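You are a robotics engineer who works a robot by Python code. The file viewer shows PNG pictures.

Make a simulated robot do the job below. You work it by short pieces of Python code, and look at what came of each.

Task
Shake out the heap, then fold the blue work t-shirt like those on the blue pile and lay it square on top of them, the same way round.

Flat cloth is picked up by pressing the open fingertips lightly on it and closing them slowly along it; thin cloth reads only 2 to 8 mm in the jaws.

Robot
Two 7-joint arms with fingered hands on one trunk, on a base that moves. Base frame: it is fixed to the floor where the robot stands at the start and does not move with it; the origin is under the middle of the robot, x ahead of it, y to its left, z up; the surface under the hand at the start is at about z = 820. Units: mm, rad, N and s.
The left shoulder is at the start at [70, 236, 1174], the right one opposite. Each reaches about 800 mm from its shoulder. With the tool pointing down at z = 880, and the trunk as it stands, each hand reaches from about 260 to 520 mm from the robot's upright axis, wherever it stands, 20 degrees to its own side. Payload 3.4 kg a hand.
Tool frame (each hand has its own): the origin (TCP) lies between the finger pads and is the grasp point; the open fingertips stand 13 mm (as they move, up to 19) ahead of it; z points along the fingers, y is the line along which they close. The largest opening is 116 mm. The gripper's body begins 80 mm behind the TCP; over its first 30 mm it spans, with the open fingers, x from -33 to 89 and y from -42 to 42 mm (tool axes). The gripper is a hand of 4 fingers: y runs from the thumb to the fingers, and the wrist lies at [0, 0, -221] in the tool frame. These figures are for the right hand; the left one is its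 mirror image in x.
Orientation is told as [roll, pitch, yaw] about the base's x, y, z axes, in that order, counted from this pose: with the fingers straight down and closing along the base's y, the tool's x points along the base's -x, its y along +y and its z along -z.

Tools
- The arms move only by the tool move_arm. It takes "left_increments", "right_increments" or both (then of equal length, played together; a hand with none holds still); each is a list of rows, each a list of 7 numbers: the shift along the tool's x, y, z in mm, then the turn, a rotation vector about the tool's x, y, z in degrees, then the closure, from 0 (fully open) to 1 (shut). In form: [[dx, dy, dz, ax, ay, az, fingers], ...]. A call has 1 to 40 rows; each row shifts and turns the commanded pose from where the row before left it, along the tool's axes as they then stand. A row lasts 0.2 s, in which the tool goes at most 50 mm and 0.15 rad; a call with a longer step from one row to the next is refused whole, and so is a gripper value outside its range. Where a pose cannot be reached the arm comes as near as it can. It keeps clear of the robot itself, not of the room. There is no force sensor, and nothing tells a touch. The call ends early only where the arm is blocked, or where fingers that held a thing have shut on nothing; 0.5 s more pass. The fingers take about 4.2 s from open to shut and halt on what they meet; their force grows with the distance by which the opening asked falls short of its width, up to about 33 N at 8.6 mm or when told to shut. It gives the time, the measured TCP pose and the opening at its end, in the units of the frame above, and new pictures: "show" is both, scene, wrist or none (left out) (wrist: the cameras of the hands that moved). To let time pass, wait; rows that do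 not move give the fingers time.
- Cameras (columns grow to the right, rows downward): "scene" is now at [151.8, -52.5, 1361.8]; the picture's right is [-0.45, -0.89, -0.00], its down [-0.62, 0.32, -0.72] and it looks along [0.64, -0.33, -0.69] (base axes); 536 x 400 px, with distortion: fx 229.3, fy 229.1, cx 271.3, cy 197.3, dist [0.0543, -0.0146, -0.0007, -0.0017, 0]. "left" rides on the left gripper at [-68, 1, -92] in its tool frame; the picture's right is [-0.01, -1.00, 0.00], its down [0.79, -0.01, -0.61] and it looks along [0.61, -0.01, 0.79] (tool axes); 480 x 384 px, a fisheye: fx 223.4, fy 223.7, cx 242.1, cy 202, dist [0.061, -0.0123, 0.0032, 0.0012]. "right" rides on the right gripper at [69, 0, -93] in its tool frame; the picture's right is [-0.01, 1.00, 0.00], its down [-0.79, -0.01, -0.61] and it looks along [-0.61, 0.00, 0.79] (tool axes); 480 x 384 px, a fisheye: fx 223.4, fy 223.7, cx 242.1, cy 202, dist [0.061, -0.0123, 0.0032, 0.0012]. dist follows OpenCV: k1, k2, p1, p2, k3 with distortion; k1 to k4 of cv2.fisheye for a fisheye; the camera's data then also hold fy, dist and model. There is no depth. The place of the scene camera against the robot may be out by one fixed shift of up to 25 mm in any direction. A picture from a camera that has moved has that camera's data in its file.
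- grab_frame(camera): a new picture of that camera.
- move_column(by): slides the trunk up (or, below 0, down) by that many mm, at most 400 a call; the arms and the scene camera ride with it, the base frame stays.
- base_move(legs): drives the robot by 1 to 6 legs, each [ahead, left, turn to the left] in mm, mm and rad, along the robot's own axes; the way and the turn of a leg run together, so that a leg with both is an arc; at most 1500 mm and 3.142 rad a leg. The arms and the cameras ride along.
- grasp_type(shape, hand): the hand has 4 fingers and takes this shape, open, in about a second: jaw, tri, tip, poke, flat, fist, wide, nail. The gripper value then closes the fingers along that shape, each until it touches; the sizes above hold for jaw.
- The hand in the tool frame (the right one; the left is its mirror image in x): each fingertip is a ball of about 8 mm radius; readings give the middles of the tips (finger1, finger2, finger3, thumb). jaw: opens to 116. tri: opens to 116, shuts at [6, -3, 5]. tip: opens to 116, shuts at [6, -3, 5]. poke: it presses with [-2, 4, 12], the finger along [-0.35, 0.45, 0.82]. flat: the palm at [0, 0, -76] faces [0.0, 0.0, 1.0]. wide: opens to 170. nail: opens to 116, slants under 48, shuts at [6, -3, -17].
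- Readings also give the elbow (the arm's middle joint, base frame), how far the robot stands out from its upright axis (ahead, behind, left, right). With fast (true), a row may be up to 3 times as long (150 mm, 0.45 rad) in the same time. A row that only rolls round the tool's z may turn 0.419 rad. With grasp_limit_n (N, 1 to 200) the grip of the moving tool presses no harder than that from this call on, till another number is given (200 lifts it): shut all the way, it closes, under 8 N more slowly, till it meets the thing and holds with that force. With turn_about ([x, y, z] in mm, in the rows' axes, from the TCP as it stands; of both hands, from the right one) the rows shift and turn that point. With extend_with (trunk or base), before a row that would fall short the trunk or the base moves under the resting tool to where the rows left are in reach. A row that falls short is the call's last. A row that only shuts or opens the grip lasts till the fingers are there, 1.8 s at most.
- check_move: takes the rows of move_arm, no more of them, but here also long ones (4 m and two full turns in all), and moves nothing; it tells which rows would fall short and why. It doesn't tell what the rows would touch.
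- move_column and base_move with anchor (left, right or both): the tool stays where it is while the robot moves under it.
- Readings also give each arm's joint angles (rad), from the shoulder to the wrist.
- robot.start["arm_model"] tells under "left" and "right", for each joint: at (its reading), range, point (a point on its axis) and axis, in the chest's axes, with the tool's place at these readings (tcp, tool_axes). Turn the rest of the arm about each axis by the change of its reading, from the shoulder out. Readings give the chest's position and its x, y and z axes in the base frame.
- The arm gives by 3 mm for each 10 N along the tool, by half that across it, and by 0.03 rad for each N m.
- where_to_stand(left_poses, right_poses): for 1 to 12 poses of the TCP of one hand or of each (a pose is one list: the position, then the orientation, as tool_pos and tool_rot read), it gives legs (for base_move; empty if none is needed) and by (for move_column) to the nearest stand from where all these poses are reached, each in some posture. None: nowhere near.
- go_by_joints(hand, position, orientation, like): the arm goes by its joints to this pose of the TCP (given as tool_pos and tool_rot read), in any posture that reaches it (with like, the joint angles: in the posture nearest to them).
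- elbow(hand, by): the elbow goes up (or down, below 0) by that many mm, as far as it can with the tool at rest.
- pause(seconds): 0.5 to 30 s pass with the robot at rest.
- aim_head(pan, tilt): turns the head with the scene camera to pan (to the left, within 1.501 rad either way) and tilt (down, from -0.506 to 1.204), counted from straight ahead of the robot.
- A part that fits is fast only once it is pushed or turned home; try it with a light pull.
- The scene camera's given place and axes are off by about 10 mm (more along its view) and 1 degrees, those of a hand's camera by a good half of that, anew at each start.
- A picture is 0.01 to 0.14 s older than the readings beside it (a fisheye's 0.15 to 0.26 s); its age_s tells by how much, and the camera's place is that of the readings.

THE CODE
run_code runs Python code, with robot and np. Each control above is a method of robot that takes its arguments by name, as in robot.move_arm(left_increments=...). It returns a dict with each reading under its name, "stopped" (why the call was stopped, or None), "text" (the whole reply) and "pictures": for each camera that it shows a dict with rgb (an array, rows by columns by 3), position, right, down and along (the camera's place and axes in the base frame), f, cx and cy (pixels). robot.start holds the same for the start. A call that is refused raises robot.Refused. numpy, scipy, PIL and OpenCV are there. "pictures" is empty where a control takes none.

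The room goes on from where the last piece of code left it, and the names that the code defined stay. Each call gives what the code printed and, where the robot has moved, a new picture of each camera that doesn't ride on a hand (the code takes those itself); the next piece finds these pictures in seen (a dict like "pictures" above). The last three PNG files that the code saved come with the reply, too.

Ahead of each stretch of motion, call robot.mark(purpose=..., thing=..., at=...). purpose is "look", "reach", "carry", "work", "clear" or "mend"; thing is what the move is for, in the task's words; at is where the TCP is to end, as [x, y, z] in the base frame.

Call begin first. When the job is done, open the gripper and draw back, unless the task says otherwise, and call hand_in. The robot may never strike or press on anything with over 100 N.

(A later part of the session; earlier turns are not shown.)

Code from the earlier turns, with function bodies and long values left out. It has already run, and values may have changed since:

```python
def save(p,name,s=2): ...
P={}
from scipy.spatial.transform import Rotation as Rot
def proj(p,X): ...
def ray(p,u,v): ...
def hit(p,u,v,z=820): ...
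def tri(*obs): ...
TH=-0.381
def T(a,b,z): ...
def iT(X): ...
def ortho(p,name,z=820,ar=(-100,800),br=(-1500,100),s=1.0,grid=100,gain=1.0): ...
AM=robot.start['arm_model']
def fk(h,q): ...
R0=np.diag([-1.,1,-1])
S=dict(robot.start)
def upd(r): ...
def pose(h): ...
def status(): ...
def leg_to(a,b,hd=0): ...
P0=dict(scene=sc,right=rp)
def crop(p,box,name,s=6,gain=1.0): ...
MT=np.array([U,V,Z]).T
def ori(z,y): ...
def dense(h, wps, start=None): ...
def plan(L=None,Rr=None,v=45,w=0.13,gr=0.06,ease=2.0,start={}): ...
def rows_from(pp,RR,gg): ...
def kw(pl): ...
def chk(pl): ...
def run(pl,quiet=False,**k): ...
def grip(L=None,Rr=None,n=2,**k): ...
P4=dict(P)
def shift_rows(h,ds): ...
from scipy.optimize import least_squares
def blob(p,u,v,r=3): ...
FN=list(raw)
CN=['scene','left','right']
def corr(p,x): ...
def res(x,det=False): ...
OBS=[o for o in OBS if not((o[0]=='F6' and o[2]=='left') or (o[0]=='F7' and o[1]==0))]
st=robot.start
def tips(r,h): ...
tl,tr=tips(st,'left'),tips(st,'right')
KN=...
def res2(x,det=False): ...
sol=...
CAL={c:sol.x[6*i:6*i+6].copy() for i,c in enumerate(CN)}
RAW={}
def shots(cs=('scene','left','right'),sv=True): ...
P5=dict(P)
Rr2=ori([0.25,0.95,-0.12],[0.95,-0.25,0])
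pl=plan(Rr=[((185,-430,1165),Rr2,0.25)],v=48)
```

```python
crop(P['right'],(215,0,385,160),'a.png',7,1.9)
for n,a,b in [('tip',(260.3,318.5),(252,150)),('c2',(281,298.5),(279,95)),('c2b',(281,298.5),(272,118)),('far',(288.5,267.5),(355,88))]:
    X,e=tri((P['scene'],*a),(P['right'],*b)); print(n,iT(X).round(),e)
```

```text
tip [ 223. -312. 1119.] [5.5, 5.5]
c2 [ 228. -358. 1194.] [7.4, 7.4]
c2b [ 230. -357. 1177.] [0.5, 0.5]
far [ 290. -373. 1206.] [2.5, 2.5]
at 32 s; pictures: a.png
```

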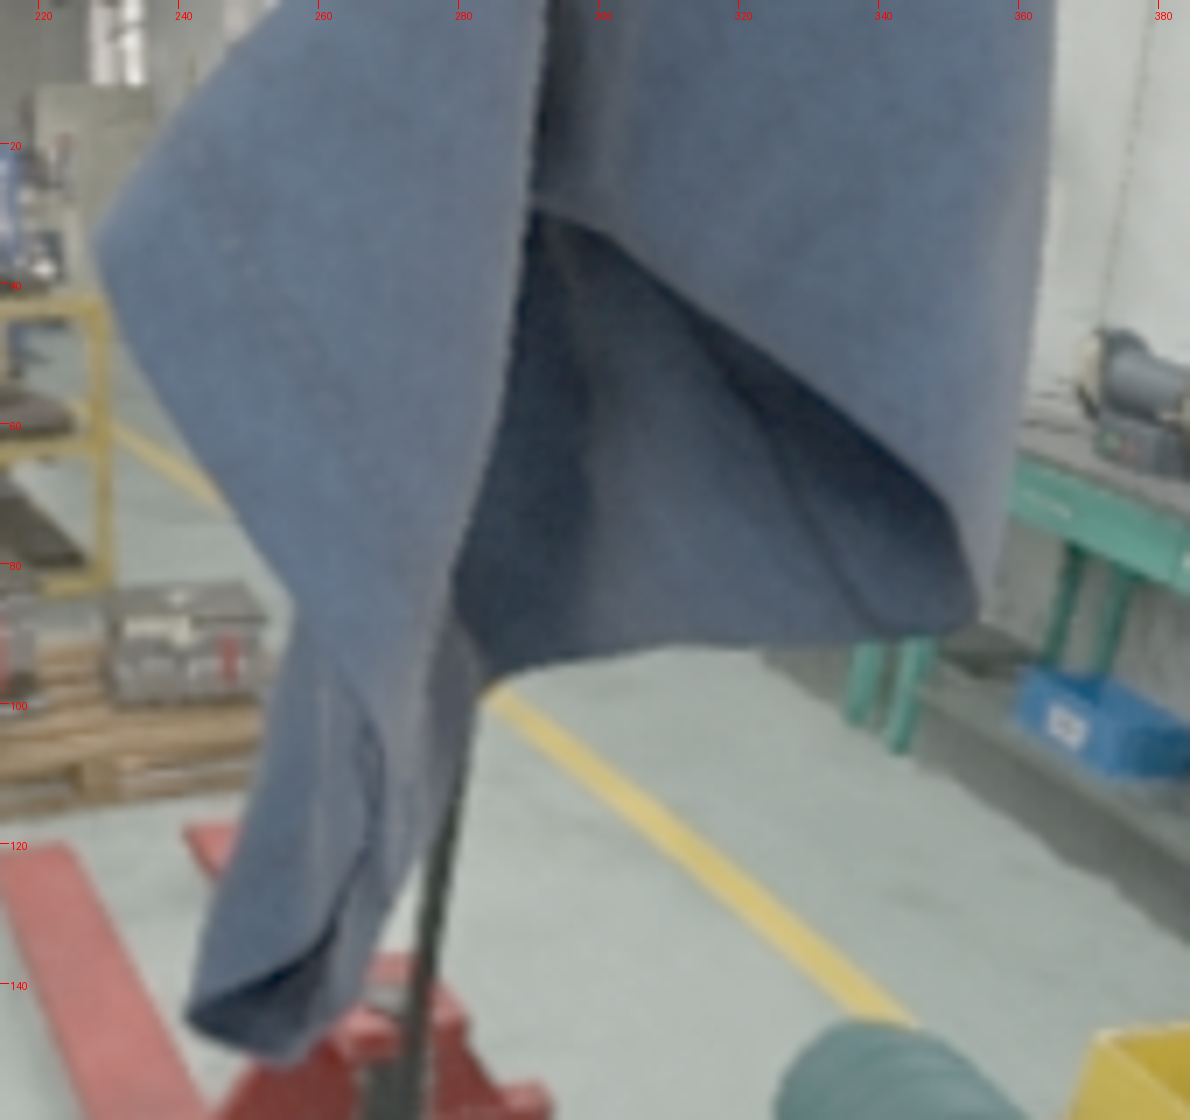

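```python
P6=dict(P)
for n,a,b in [('neck',(265,117.5),(355,88)),('sh',(241,119),(283,98)),('notch',(239.5,100),(291,30)),('pt',(219,109),(228,34)),('tip',(226,145),(252,150))]:
    X,e=tri((P5['right'],*a),(P['right'],*b)); print(n,iT(X).round(),e,proj(P['scene'],X).round())
for uv in [(283,98),(310,92),(330,91),(355,88)]:
    d=ray(P['right'],*uv); print(uv,[iT(P['right']['position']+d*t).round() for t in(150,180,210,240,270)])
crop(P['scene'],(220,220,320,330),'a.png',10,1.9)
crop(P4['scene'],(220,220,320,330),'b.png',10,1.9)
```

```text
neck [ 308. -355. 1203.] [0.9, 0.9] [281. 261.]
sh [ 297. -231. 1148.] [0.2, 0.2] [230. 277.]
notch [ 257. -321. 1244.] [1.3, 1.3] [265. 266.]
pt [ 199. -344. 1241.] [1.8, 1.8] [275. 294.]
tip [318. -15. 932.] [0.8, 0.8] [167. 314.]
(283, 98) [array([ 226., -383., 1204.]), array([ 238., -357., 1194.]), array([ 250., -331., 1185.]), array([ 262., -305., 1175.]), array([ 274., -279., 1166.])]
(310, 92) [array([ 242., -389., 1209.]), array([ 257., -365., 1201.]), array([ 272., -340., 1193.]), array([ 287., -315., 1184.]), array([ 302., -291., 1176.])]
(330, 91) [array([ 252., -395., 1212.]), array([ 270., -372., 1204.]), array([ 287., -349., 1196.]), array([ 304., -325., 1189.]), array([ 321., -302., 1181.])]
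(355, 88) [array([ 265., -404., 1217.]), array([ 284., -382., 1210.]), array([ 304., -360., 1203.]), array([ 323., -339., 1197.]), array([ 343., -317., 1190.])]
at 32 s; pictures: a.png, b.png
```

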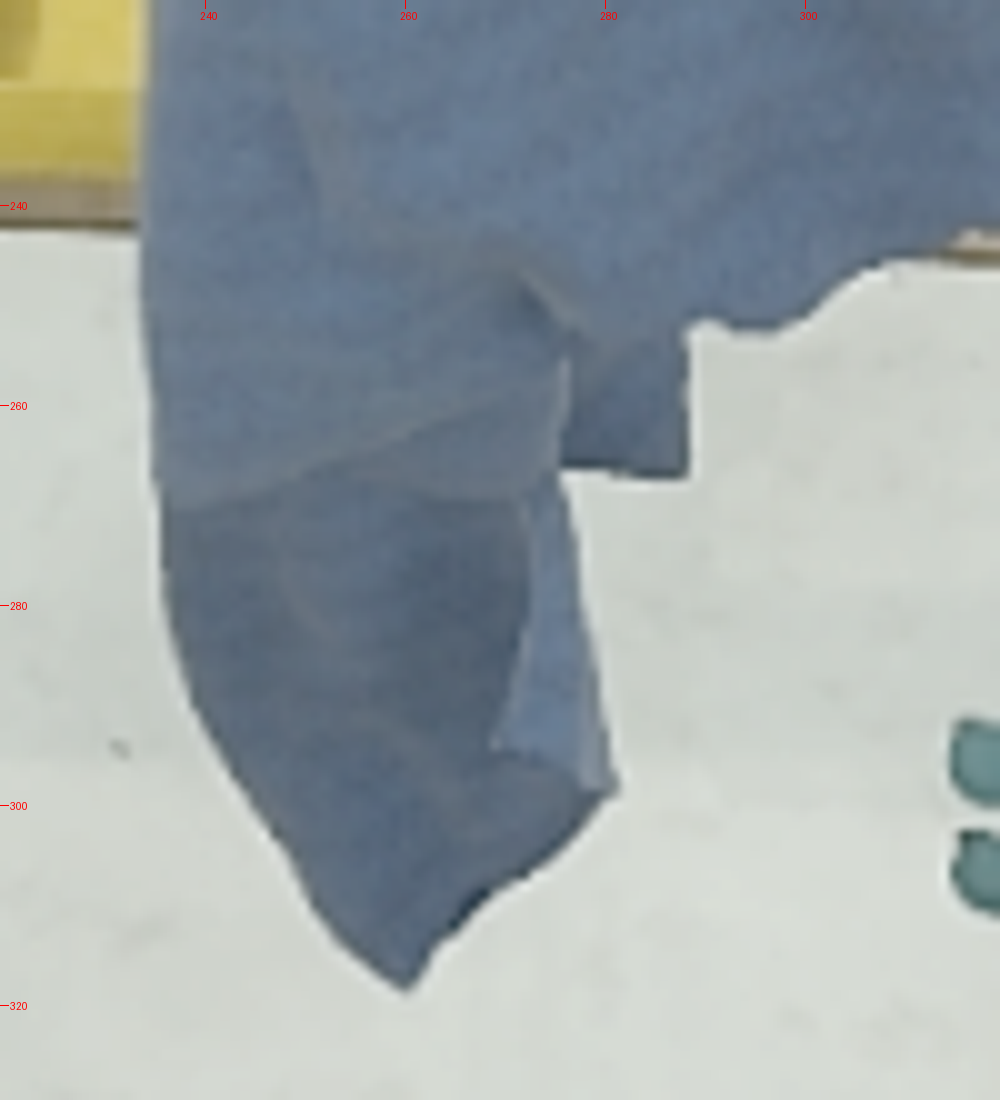

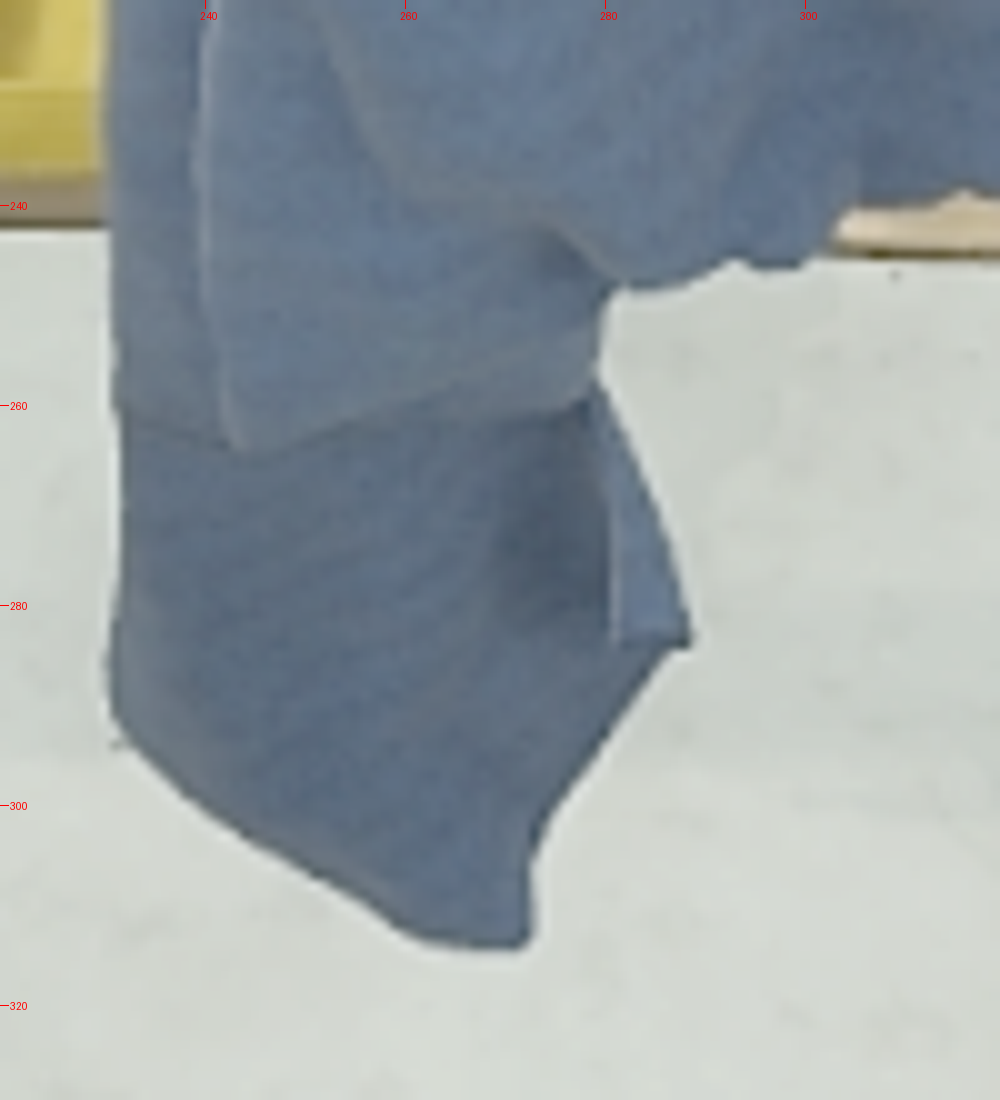

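```python
run(plan(Rr=[((230,-308,1152),Rr2,0.45)],v=35,ease=1.5),quiet=True)
grip(Rr=1.0,n=2); print(S['right_fingertips'])
shots(('scene','right'))
```

```text
t 37.8 base [-255. -353.] head 0.002 chest z 1429.2 stopped None
left [ 250.1 -327.6 1784.5] z [ 0.47 -0.88  0.11] y [ 0.88  0.47 -0.  ] w 1.8 q [ 2.06  0.7  -1.13  1.49 -1.09  0.64 -1.61] el [  12.   39. 1547.]
right [ 230.  -308.3 1152.2] z [ 0.25  0.96 -0.12] y [ 0.97 -0.26  0.  ] w 0.0 q [ 0.89  0.71 -1.48  1.64 -0.04  0.36  2.55] el [  -5. -746. 1289.]
[[19.4, 13.2, 6.4], [-19.1, 6.6, 6.4], [-18.8, -6.5, 6.2], [17.3, 1.0, 3.0]]
at 39 s; pictures: scene, scene.png, right.png
```

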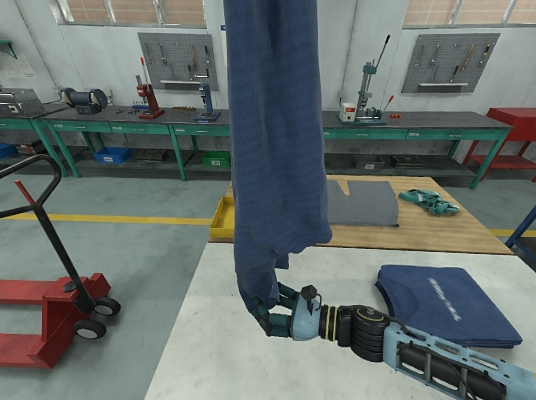

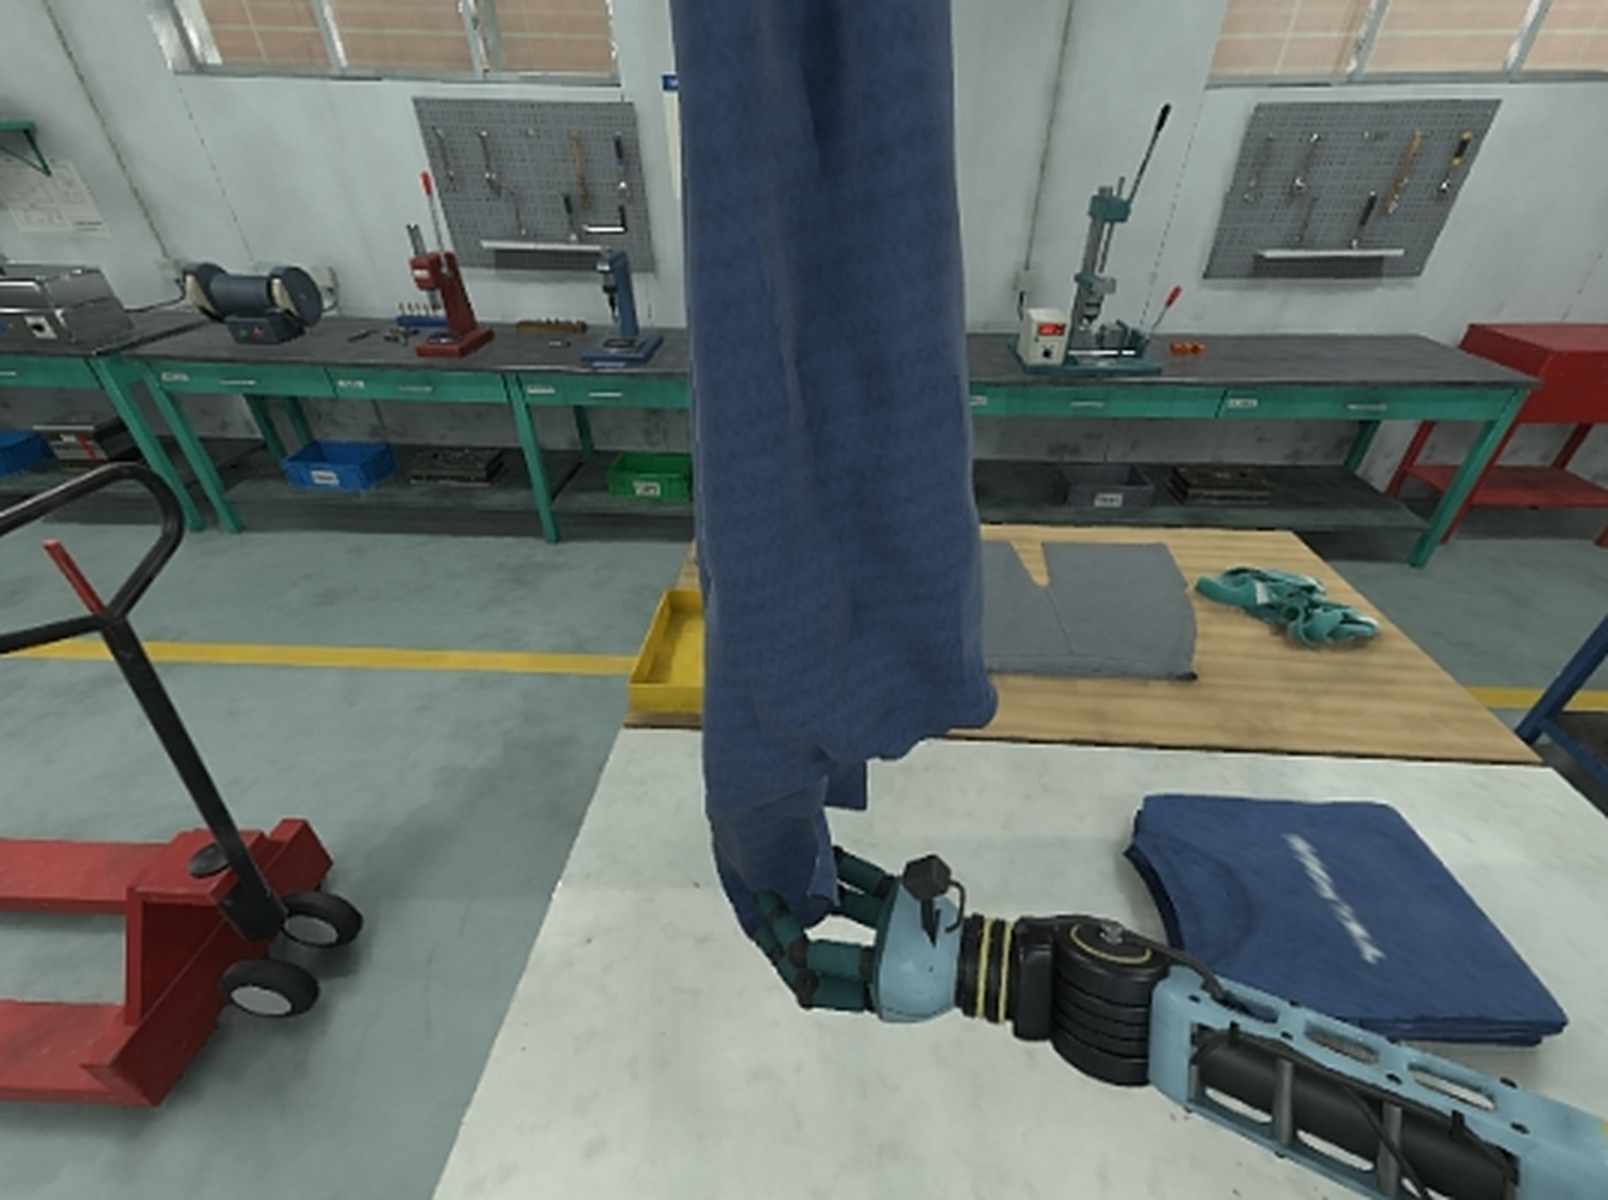

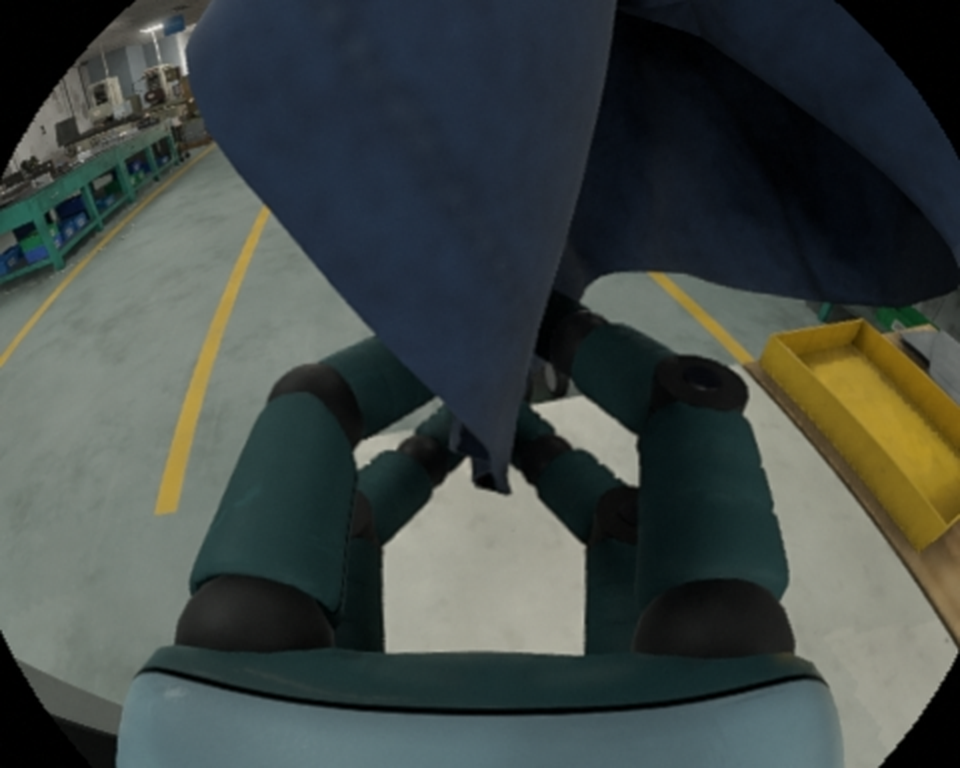

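```python
Rh2=ori([0.6,-0.75,-0.2],[0.75,0.6,0]); Rr3=ori([0.6,0.75,-0.2],[0.75,-0.6,0])
pl=plan(L=[((270,-200,1640),None),((290,-90,1520),Rh2)],Rr=[((260,-500,1320),None),((290,-620,1520),Rr3)],v=42)
chk(pl)
robot.mark(purpose='work',thing='open out the blue work t-shirt',at=T(290,-620,1520).tolist())
run(pl); shots()
```

```text
14 rows: right hand would fall short: row 10, 11, 12, 13, 14 (row 10: joint 3, 7 at its end (1 is at the shoulder); short by 16.0 mm and 0.035 rad; another posture of the arm reaches the last pose; with extend_with the robot looks for a place from which the rows are in reach)
left fingertips at the last pose, as now bent (base frame): [[716.0, -141.0, 1538.0], [717.0, -134.0, 1501.0], [699.0, -138.0, 1501.0], [701.0, -145.0, 1537.0]]
right fingertips at the last pose, as now bent (base frame): [[520.0, -635.0, 1537.0], [512.0, -633.0, 1500.0], [504.0, -621.0, 1500.0], [512.0, -626.0, 1536.0]]
t 45.5 base [-255. -353.] head 0.002 chest z 1431.4 stopped None
left [ 279.2 -147.7 1582.5] z [ 0.54 -0.84 -0.04] y [ 0.84  0.54 -0.01] w 1.8 q [ 1.38  1.29 -0.84  1.8  -0.74  0.74 -2.19] el [ -84.  140. 1432.]
right [ 273.4 -554.3 1393.7] z [ 0.4   0.9  -0.15] y [ 0.91 -0.41  0.  ] w 0.0 q [ 2.38  1.31 -2.5   1.83  0.12  0.73  3.03] el [-105. -849. 1478.]
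at 47 s; pictures: scene, scene.png, left.png, right.png
```

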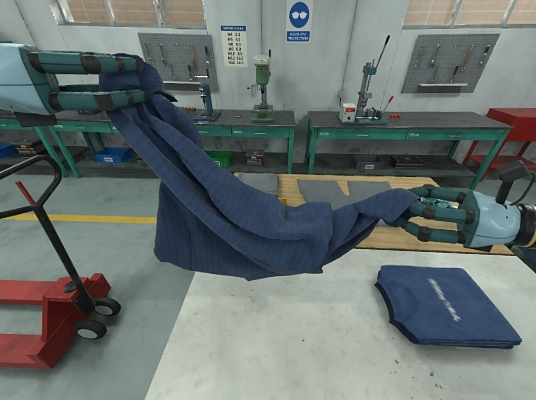

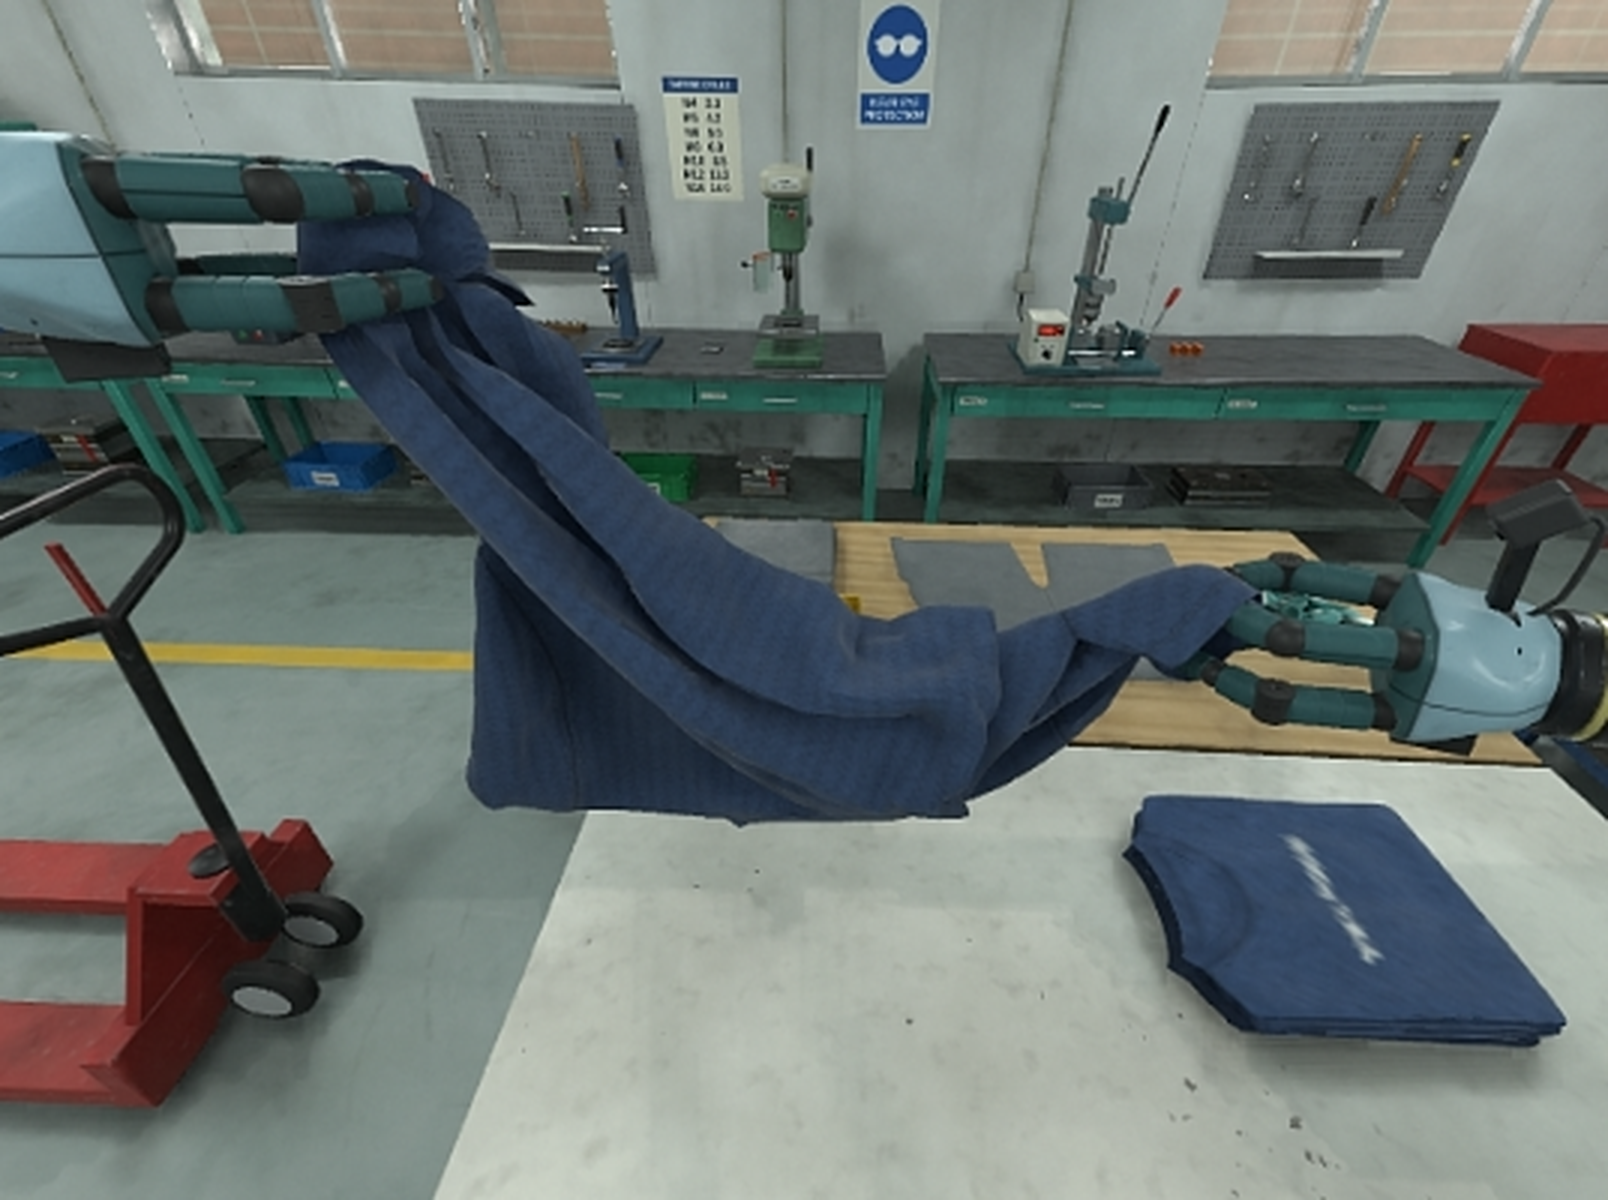

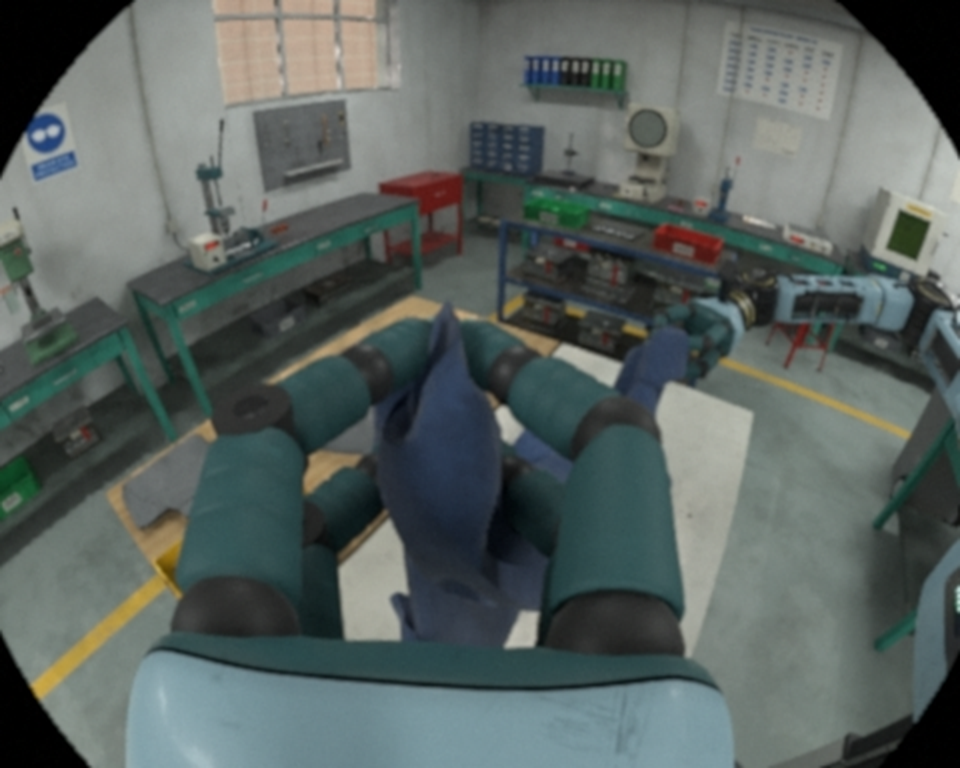

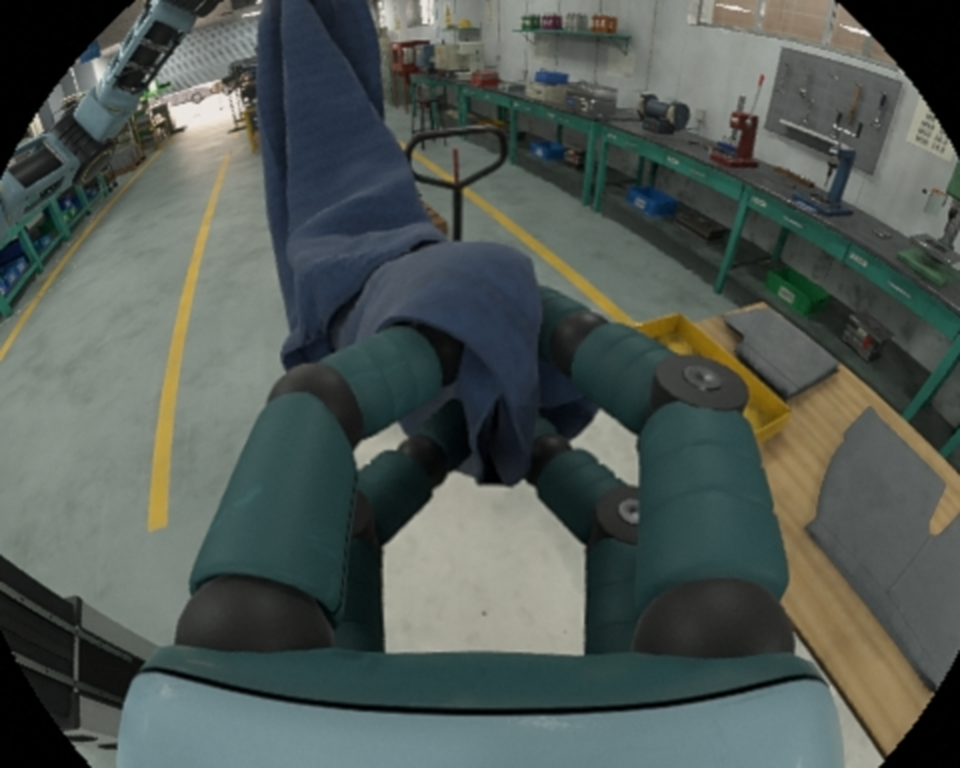

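```python
def chest(dz=0,base=None):
    c=np.array(S['chest position'],float)+[0,0,dz]; A=np.array(S['chest axes'],float).T
    if base is not None:
        c=T(base[0],base[1],base[3]); A=Rot.from_rotvec([0,0,TH+base[2]]).as_matrix()
    return c,A
def ik(h,pos,R,q0,ch=None,it=120,wq=0.02):
    c,A=chest() if ch is None else ch
    pt=A.T@(pos-c); Rt=A.T@R; lim=np.array(AM[h]['range']); mid=lim.mean(1); half=(lim[:,1]-lim[:,0])/2
    q=np.array(q0,float)
    for i in range(it):
        p,Rc,pts,axs=fk(h,q); e=np.r_[(pt-p)/300,Rot.from_matrix(Rt@Rc.T).as_rotvec()]
        J=np.vstack([np.cross(axs,p-pts).T/300,axs.T]); Ji=J.T@np.linalg.inv(J@J.T+2e-3*np.eye(6))
        g=-((q-mid)/half)**5*wq*5*(i<it*0.7)
        dq=Ji@e+(np.eye(7)-Ji@J)@g; n=np.abs(dq).max()
        if n>0.3: dq*=0.3/n
        q=np.clip(q+dq,lim[:,0]+.02,lim[:,1]-.02)
    p,Rc,pts,_=fk(h,q)
    return q,np.linalg.norm(pt-p),Rot.from_matrix(Rt@Rc.T).magnitude(),iT(c+A@pts[3])
def tryik(h,p,R,ch=None,q0=None):
    q,e,er,el=ik(h,T(*p),R,S[h+'_joint angles'] if q0 is None else q0,ch); print(h,p,'q',q.round(2),'err',round(e),round(er,2),'el',el.round()); return q
def roll(R,deg): return R@Rot.from_rotvec([0,0,np.radians(deg)]).as_matrix()
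for rl in (0,-30,-60,-90):
    Rt=roll(ori([0.47,0.88,0.0],[0.88,-0.47,0]),rl); print(rl,(MT.T@Rt).round(2).T.tolist())
    tryik('right',(250,-400,1790),Rt)
    chk(plan(Rr=[((270,-500,1550),roll(ori([0.45,0.88,-0.1],[0.88,-0.47,0]),rl*.7)),((250,-400,1790),Rt)],v=42))
crop(P['scene'],(140,100,430,290),'a.png',5,1.8)
```

```text
0 [[0.0, 0.0, 1.0], [0.88, -0.47, 0.0], [0.47, 0.88, 0.0]]
right (250, -400, 1790) q [ 2.95  0.4  -2.55  1.43  1.    0.76  2.98] err 64 0.41 el [-107. -677. 1681.]
12 rows: right hand would fall short: row 1, 2, 3, 4, 5, 6, 7, 8, 9, 10 (row 1: joint 3, 7 at its end (1 is at the shoulder); short by 9.0 mm and 0.0 rad; another posture of the arm reaches the last pose; with extend_with the robot looks for a place from which the rows are in reach)
right fingertips at the last pose, as now bent (base frame): [[563.0, -415.0, 1810.0], [560.0, -410.0, 1772.0], [550.0, -400.0, 1772.0], [553.0, -408.0, 1808.0]]
-30 [[-0.44, 0.24, 0.87], [0.76, -0.41, 0.5], [0.47, 0.88, 0.0]]
right (250, -400, 1790) q [ 2.95  0.46 -2.55  1.37  0.74  0.73  2.98] err 20 0.06 el [-108. -694. 1675.]
12 rows: right hand would fall short: row 10, 11 (row 10: joint 1, 3, 7 at its end (1 is at the shoulder); short by 21.0 mm and 0.017 rad; another posture of the arm reaches the last pose; with extend_with the robot looks for a place from which the rows are in reach)
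right fingertips at the last pose, as now bent (base frame): [[556.0, -406.0, 1814.0], [565.0, -416.0, 1778.0], [557.0, -408.0, 1771.0], [547.0, -401.0, 1806.0]]
-60 [[-0.76, 0.41, 0.5], [0.44, -0.24, 0.87], [0.47, 0.88, 0.0]]
right (250, -400, 1790) q [ 2.76  0.66 -2.13  1.37  0.1   0.62  2.92] err 0 0.0 el [ -81. -735. 1641.]
14 rows: every row is in reach
right fingertips at the last pose, as now bent (base frame): [[548.0, -397.0, 1811.0], [568.0, -420.0, 1787.0], [563.0, -415.0, 1775.0], [543.0, -396.0, 1800.0]]
-90 [[-0.88, 0.47, 0.0], [0.0, -0.0, 1.0], [0.47, 0.88, 0.0]]
right (250, -400, 1790) q [ 2.57  0.72 -1.82  1.37 -0.3   0.64  2.65] err 0 0.0 el [ -53. -747. 1616.]
17 rows: every row is in reach
right fingertips at the last pose, as now bent (base frame): [[542.0, -390.0, 1804.0], [568.0, -419.0, 1798.0], [567.0, -420.0, 1784.0], [541.0, -394.0, 1792.0]]
at 49 s; pictures: scene, a.png
```

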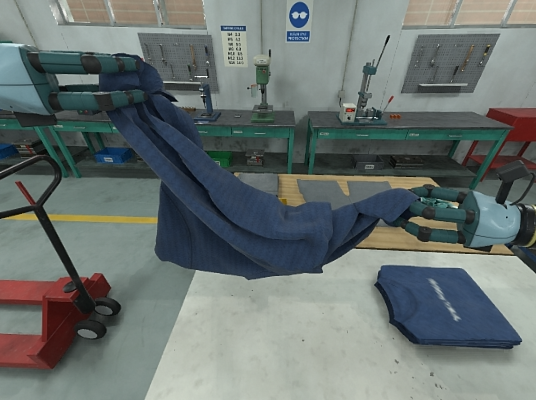

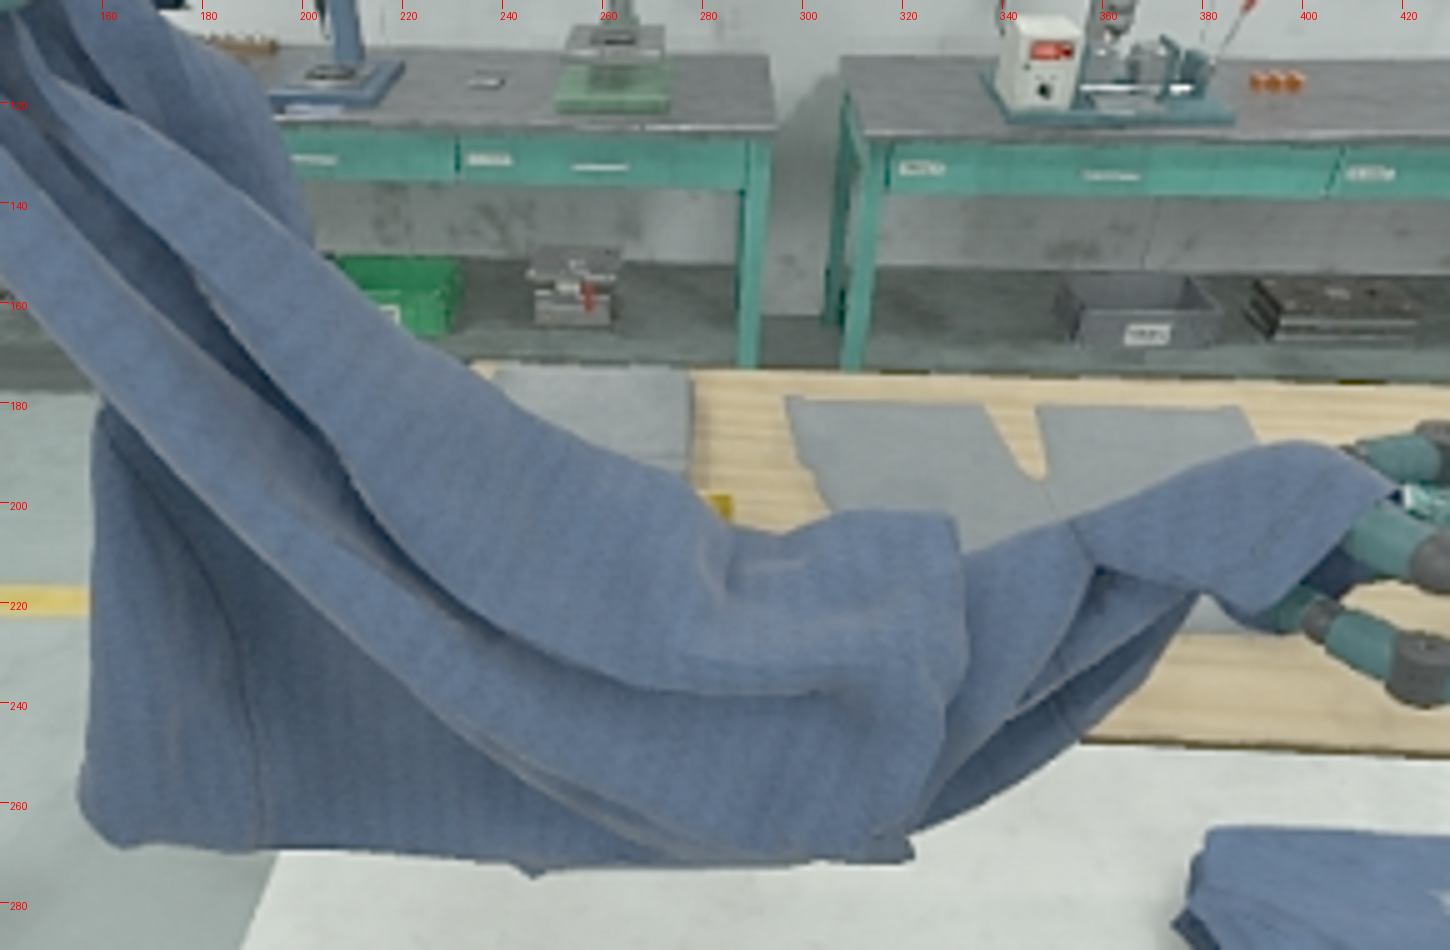

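```python
def go(pl,**k):
    n=len(next(iter(pl.values())))
    r=robot.check_move(**kw({h:x[:40] for h,x in pl.items()}))
    if 'every row is in reach' not in r['text']:
        print('NOT RUN',n,r['text'][:700]); raise RuntimeError('reach')
    return run(pl,**k)
Rt=roll(ori([0.47,0.88,0.0],[0.88,-0.47,0]),-75)
Rl=ori([0.45,-0.88,-0.1],[0.88,0.45,0])
pl=plan(L=[((270,-140,1500),None,1),((260,-150,1380),Rl,1)],Rr=[((270,-500,1550),roll(ori([0.45,0.88,-0.1],[0.88,-0.47,0]),-50)),((250,-400,1790),Rt)],v=42)
robot.mark(purpose='work',thing='hang the t-shirt from its sleeve to shake it out',at=T(250,-400,1790).tolist())
go(pl)
robot.mark(purpose='clear',thing='let go of the bunched hem',at=T(120,-30,1330).tolist())
grip(L=0.55,n=1,quiet=True)
go(plan(L=[((200,-50,1370),None,0.3),((120,-10,1330),None,0.1)],v=40))
shots()
```

```text
t 52.3 base [-255. -353.] head 0.002 chest z 1428.1 stopped None
left [ 259.9 -149.1 1380.6] z [ 0.45 -0.89 -0.1 ] y [0.89 0.46 0.  ] w 1.8 q [ 0.92  1.46 -0.95  1.93 -0.23  0.65 -3.02] el [-129.  153. 1409.]
right [ 249.4 -399.6 1790.4] z [0.48 0.88 0.  ] y [ 0.23 -0.13  0.97] w 0.0 q [ 2.68  0.69 -1.97  1.36 -0.13  0.62  2.82] el [ -70. -743. 1627.]
t 57.3 base [-255. -353.] head 0.002 chest z 1428.6 stopped None
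left [ 120.1   -9.9 1329.7] z [ 0.45 -0.88 -0.1 ] y [0.89 0.46 0.  ] w 104.8 q [-0.64  0.83  0.88  1.96 -0.69  1.34 -2.83] el [-268.  101. 1284.]
right [ 249.6 -399.5 1790.2] z [0.48 0.88 0.  ] y [ 0.23 -0.13  0.97] w 0.0 q [ 2.68  0.69 -1.98  1.36 -0.12  0.61  2.8 ] el [ -70. -743. 1627.]
at 59 s; pictures: scene, scene.png, left.png, right.png
```

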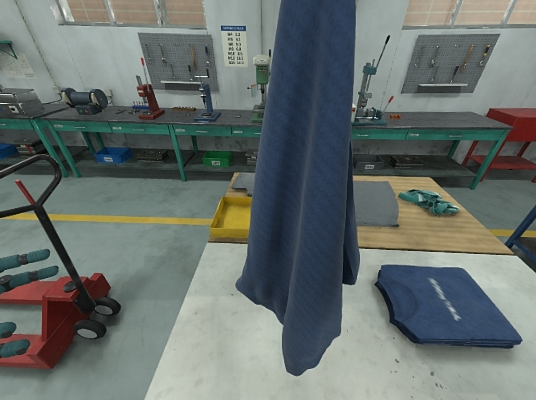

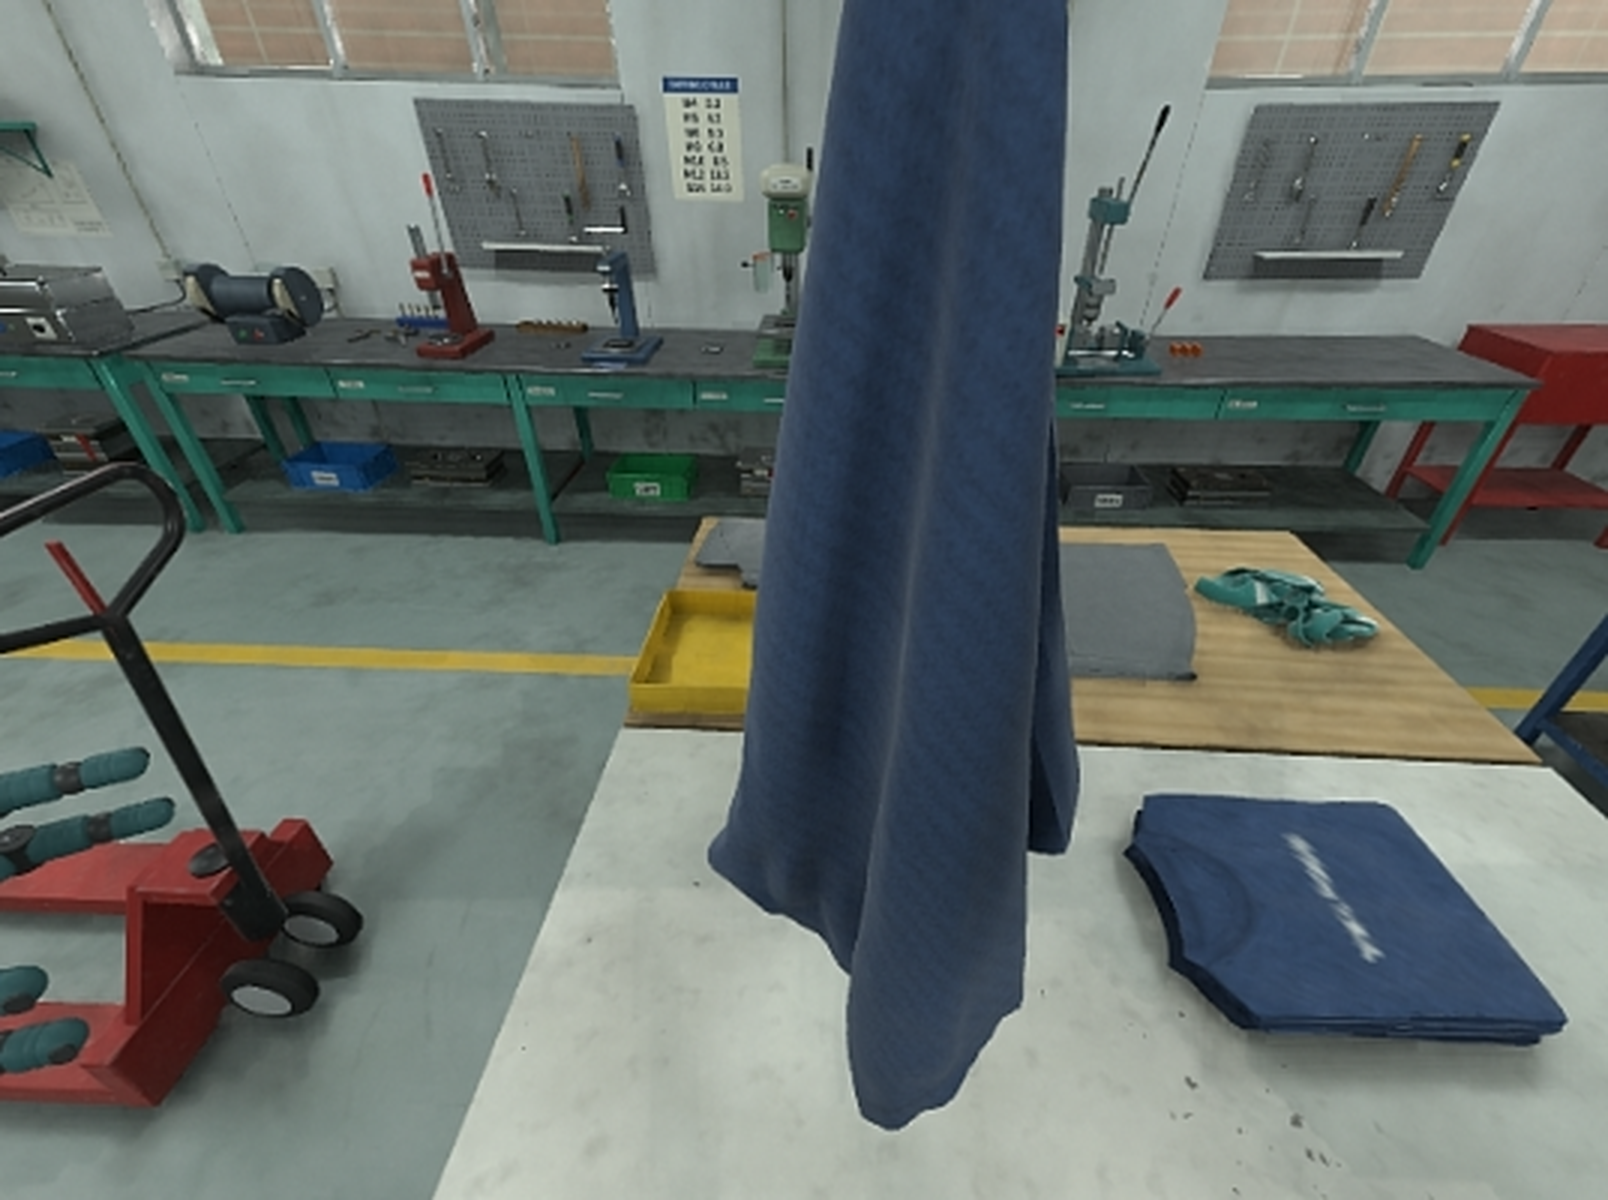

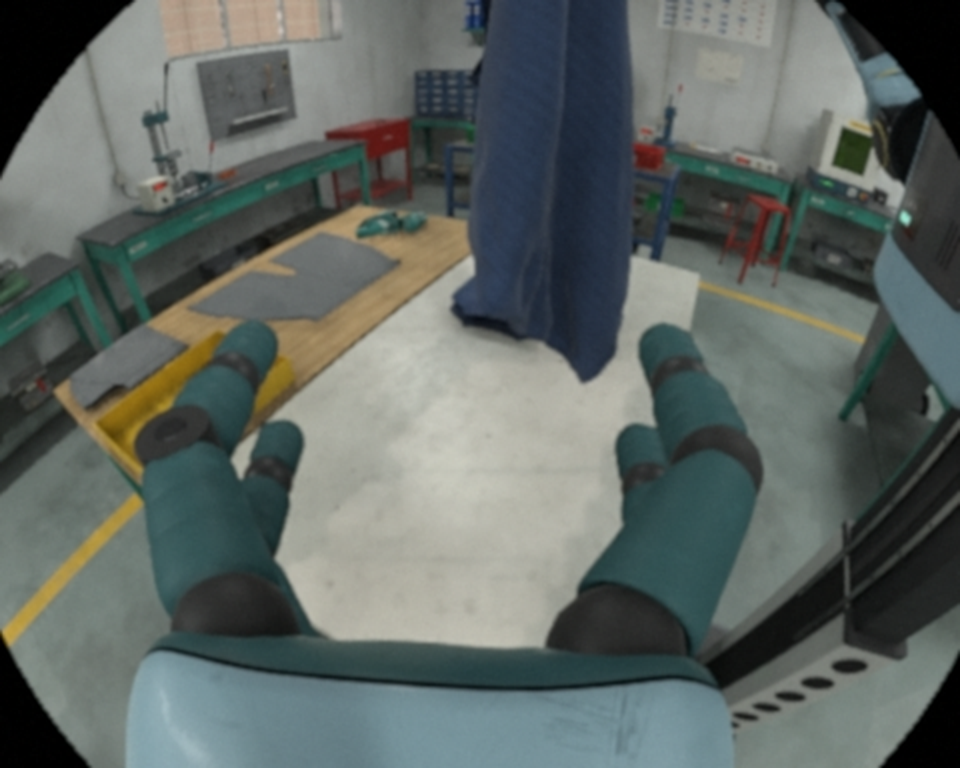

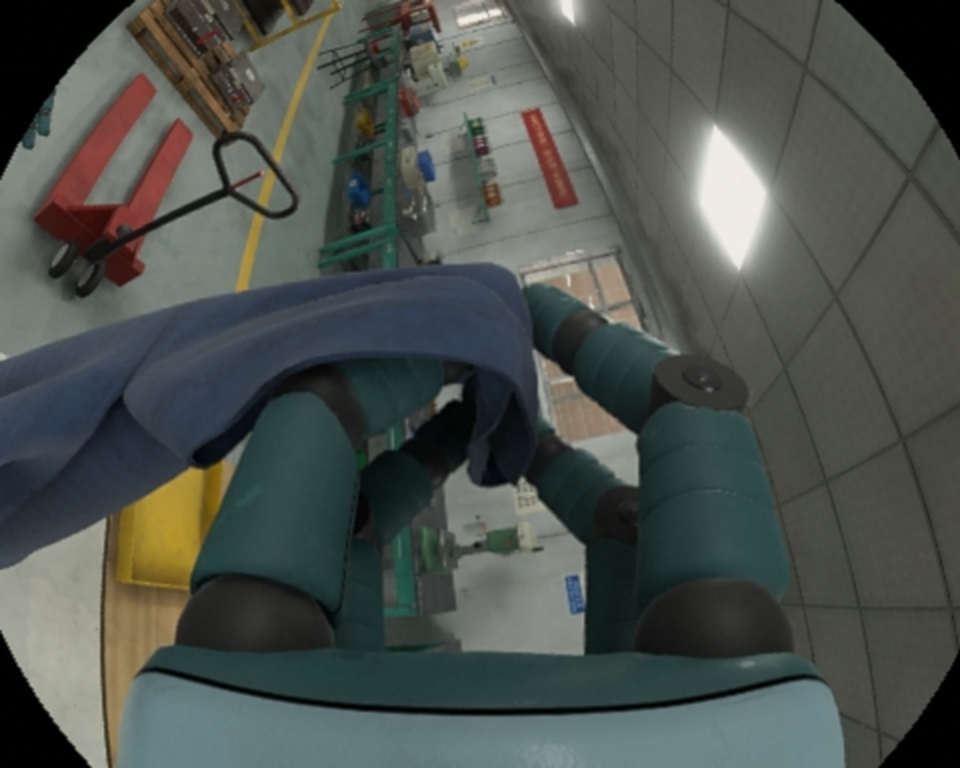

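```python
shots(sv=False); P7=dict(P)
crop(P['scene'],(220,130,380,390),'a.png',5,1.9)
crop(P['left'],(210,0,330,200),'b.png',6,1.9)
for n,a,b in [('low',(297,376),(292,190)),('leftc',(236,285),(226,153)),('sl',(354,284),(237,38))]:
    X,e=tri((P['scene'],*a),(P['left'],*b)); print(n,iT(X).round(),e)
```

```text
low [ 153. -396. 1038.] [8.3, 8.3]
leftc [ 261. -254. 1191.] [13.0, 13.0]
sl [ 245. -427. 1358.] [91.9, 91.9]
at 60 s; pictures: a.png, b.png
```

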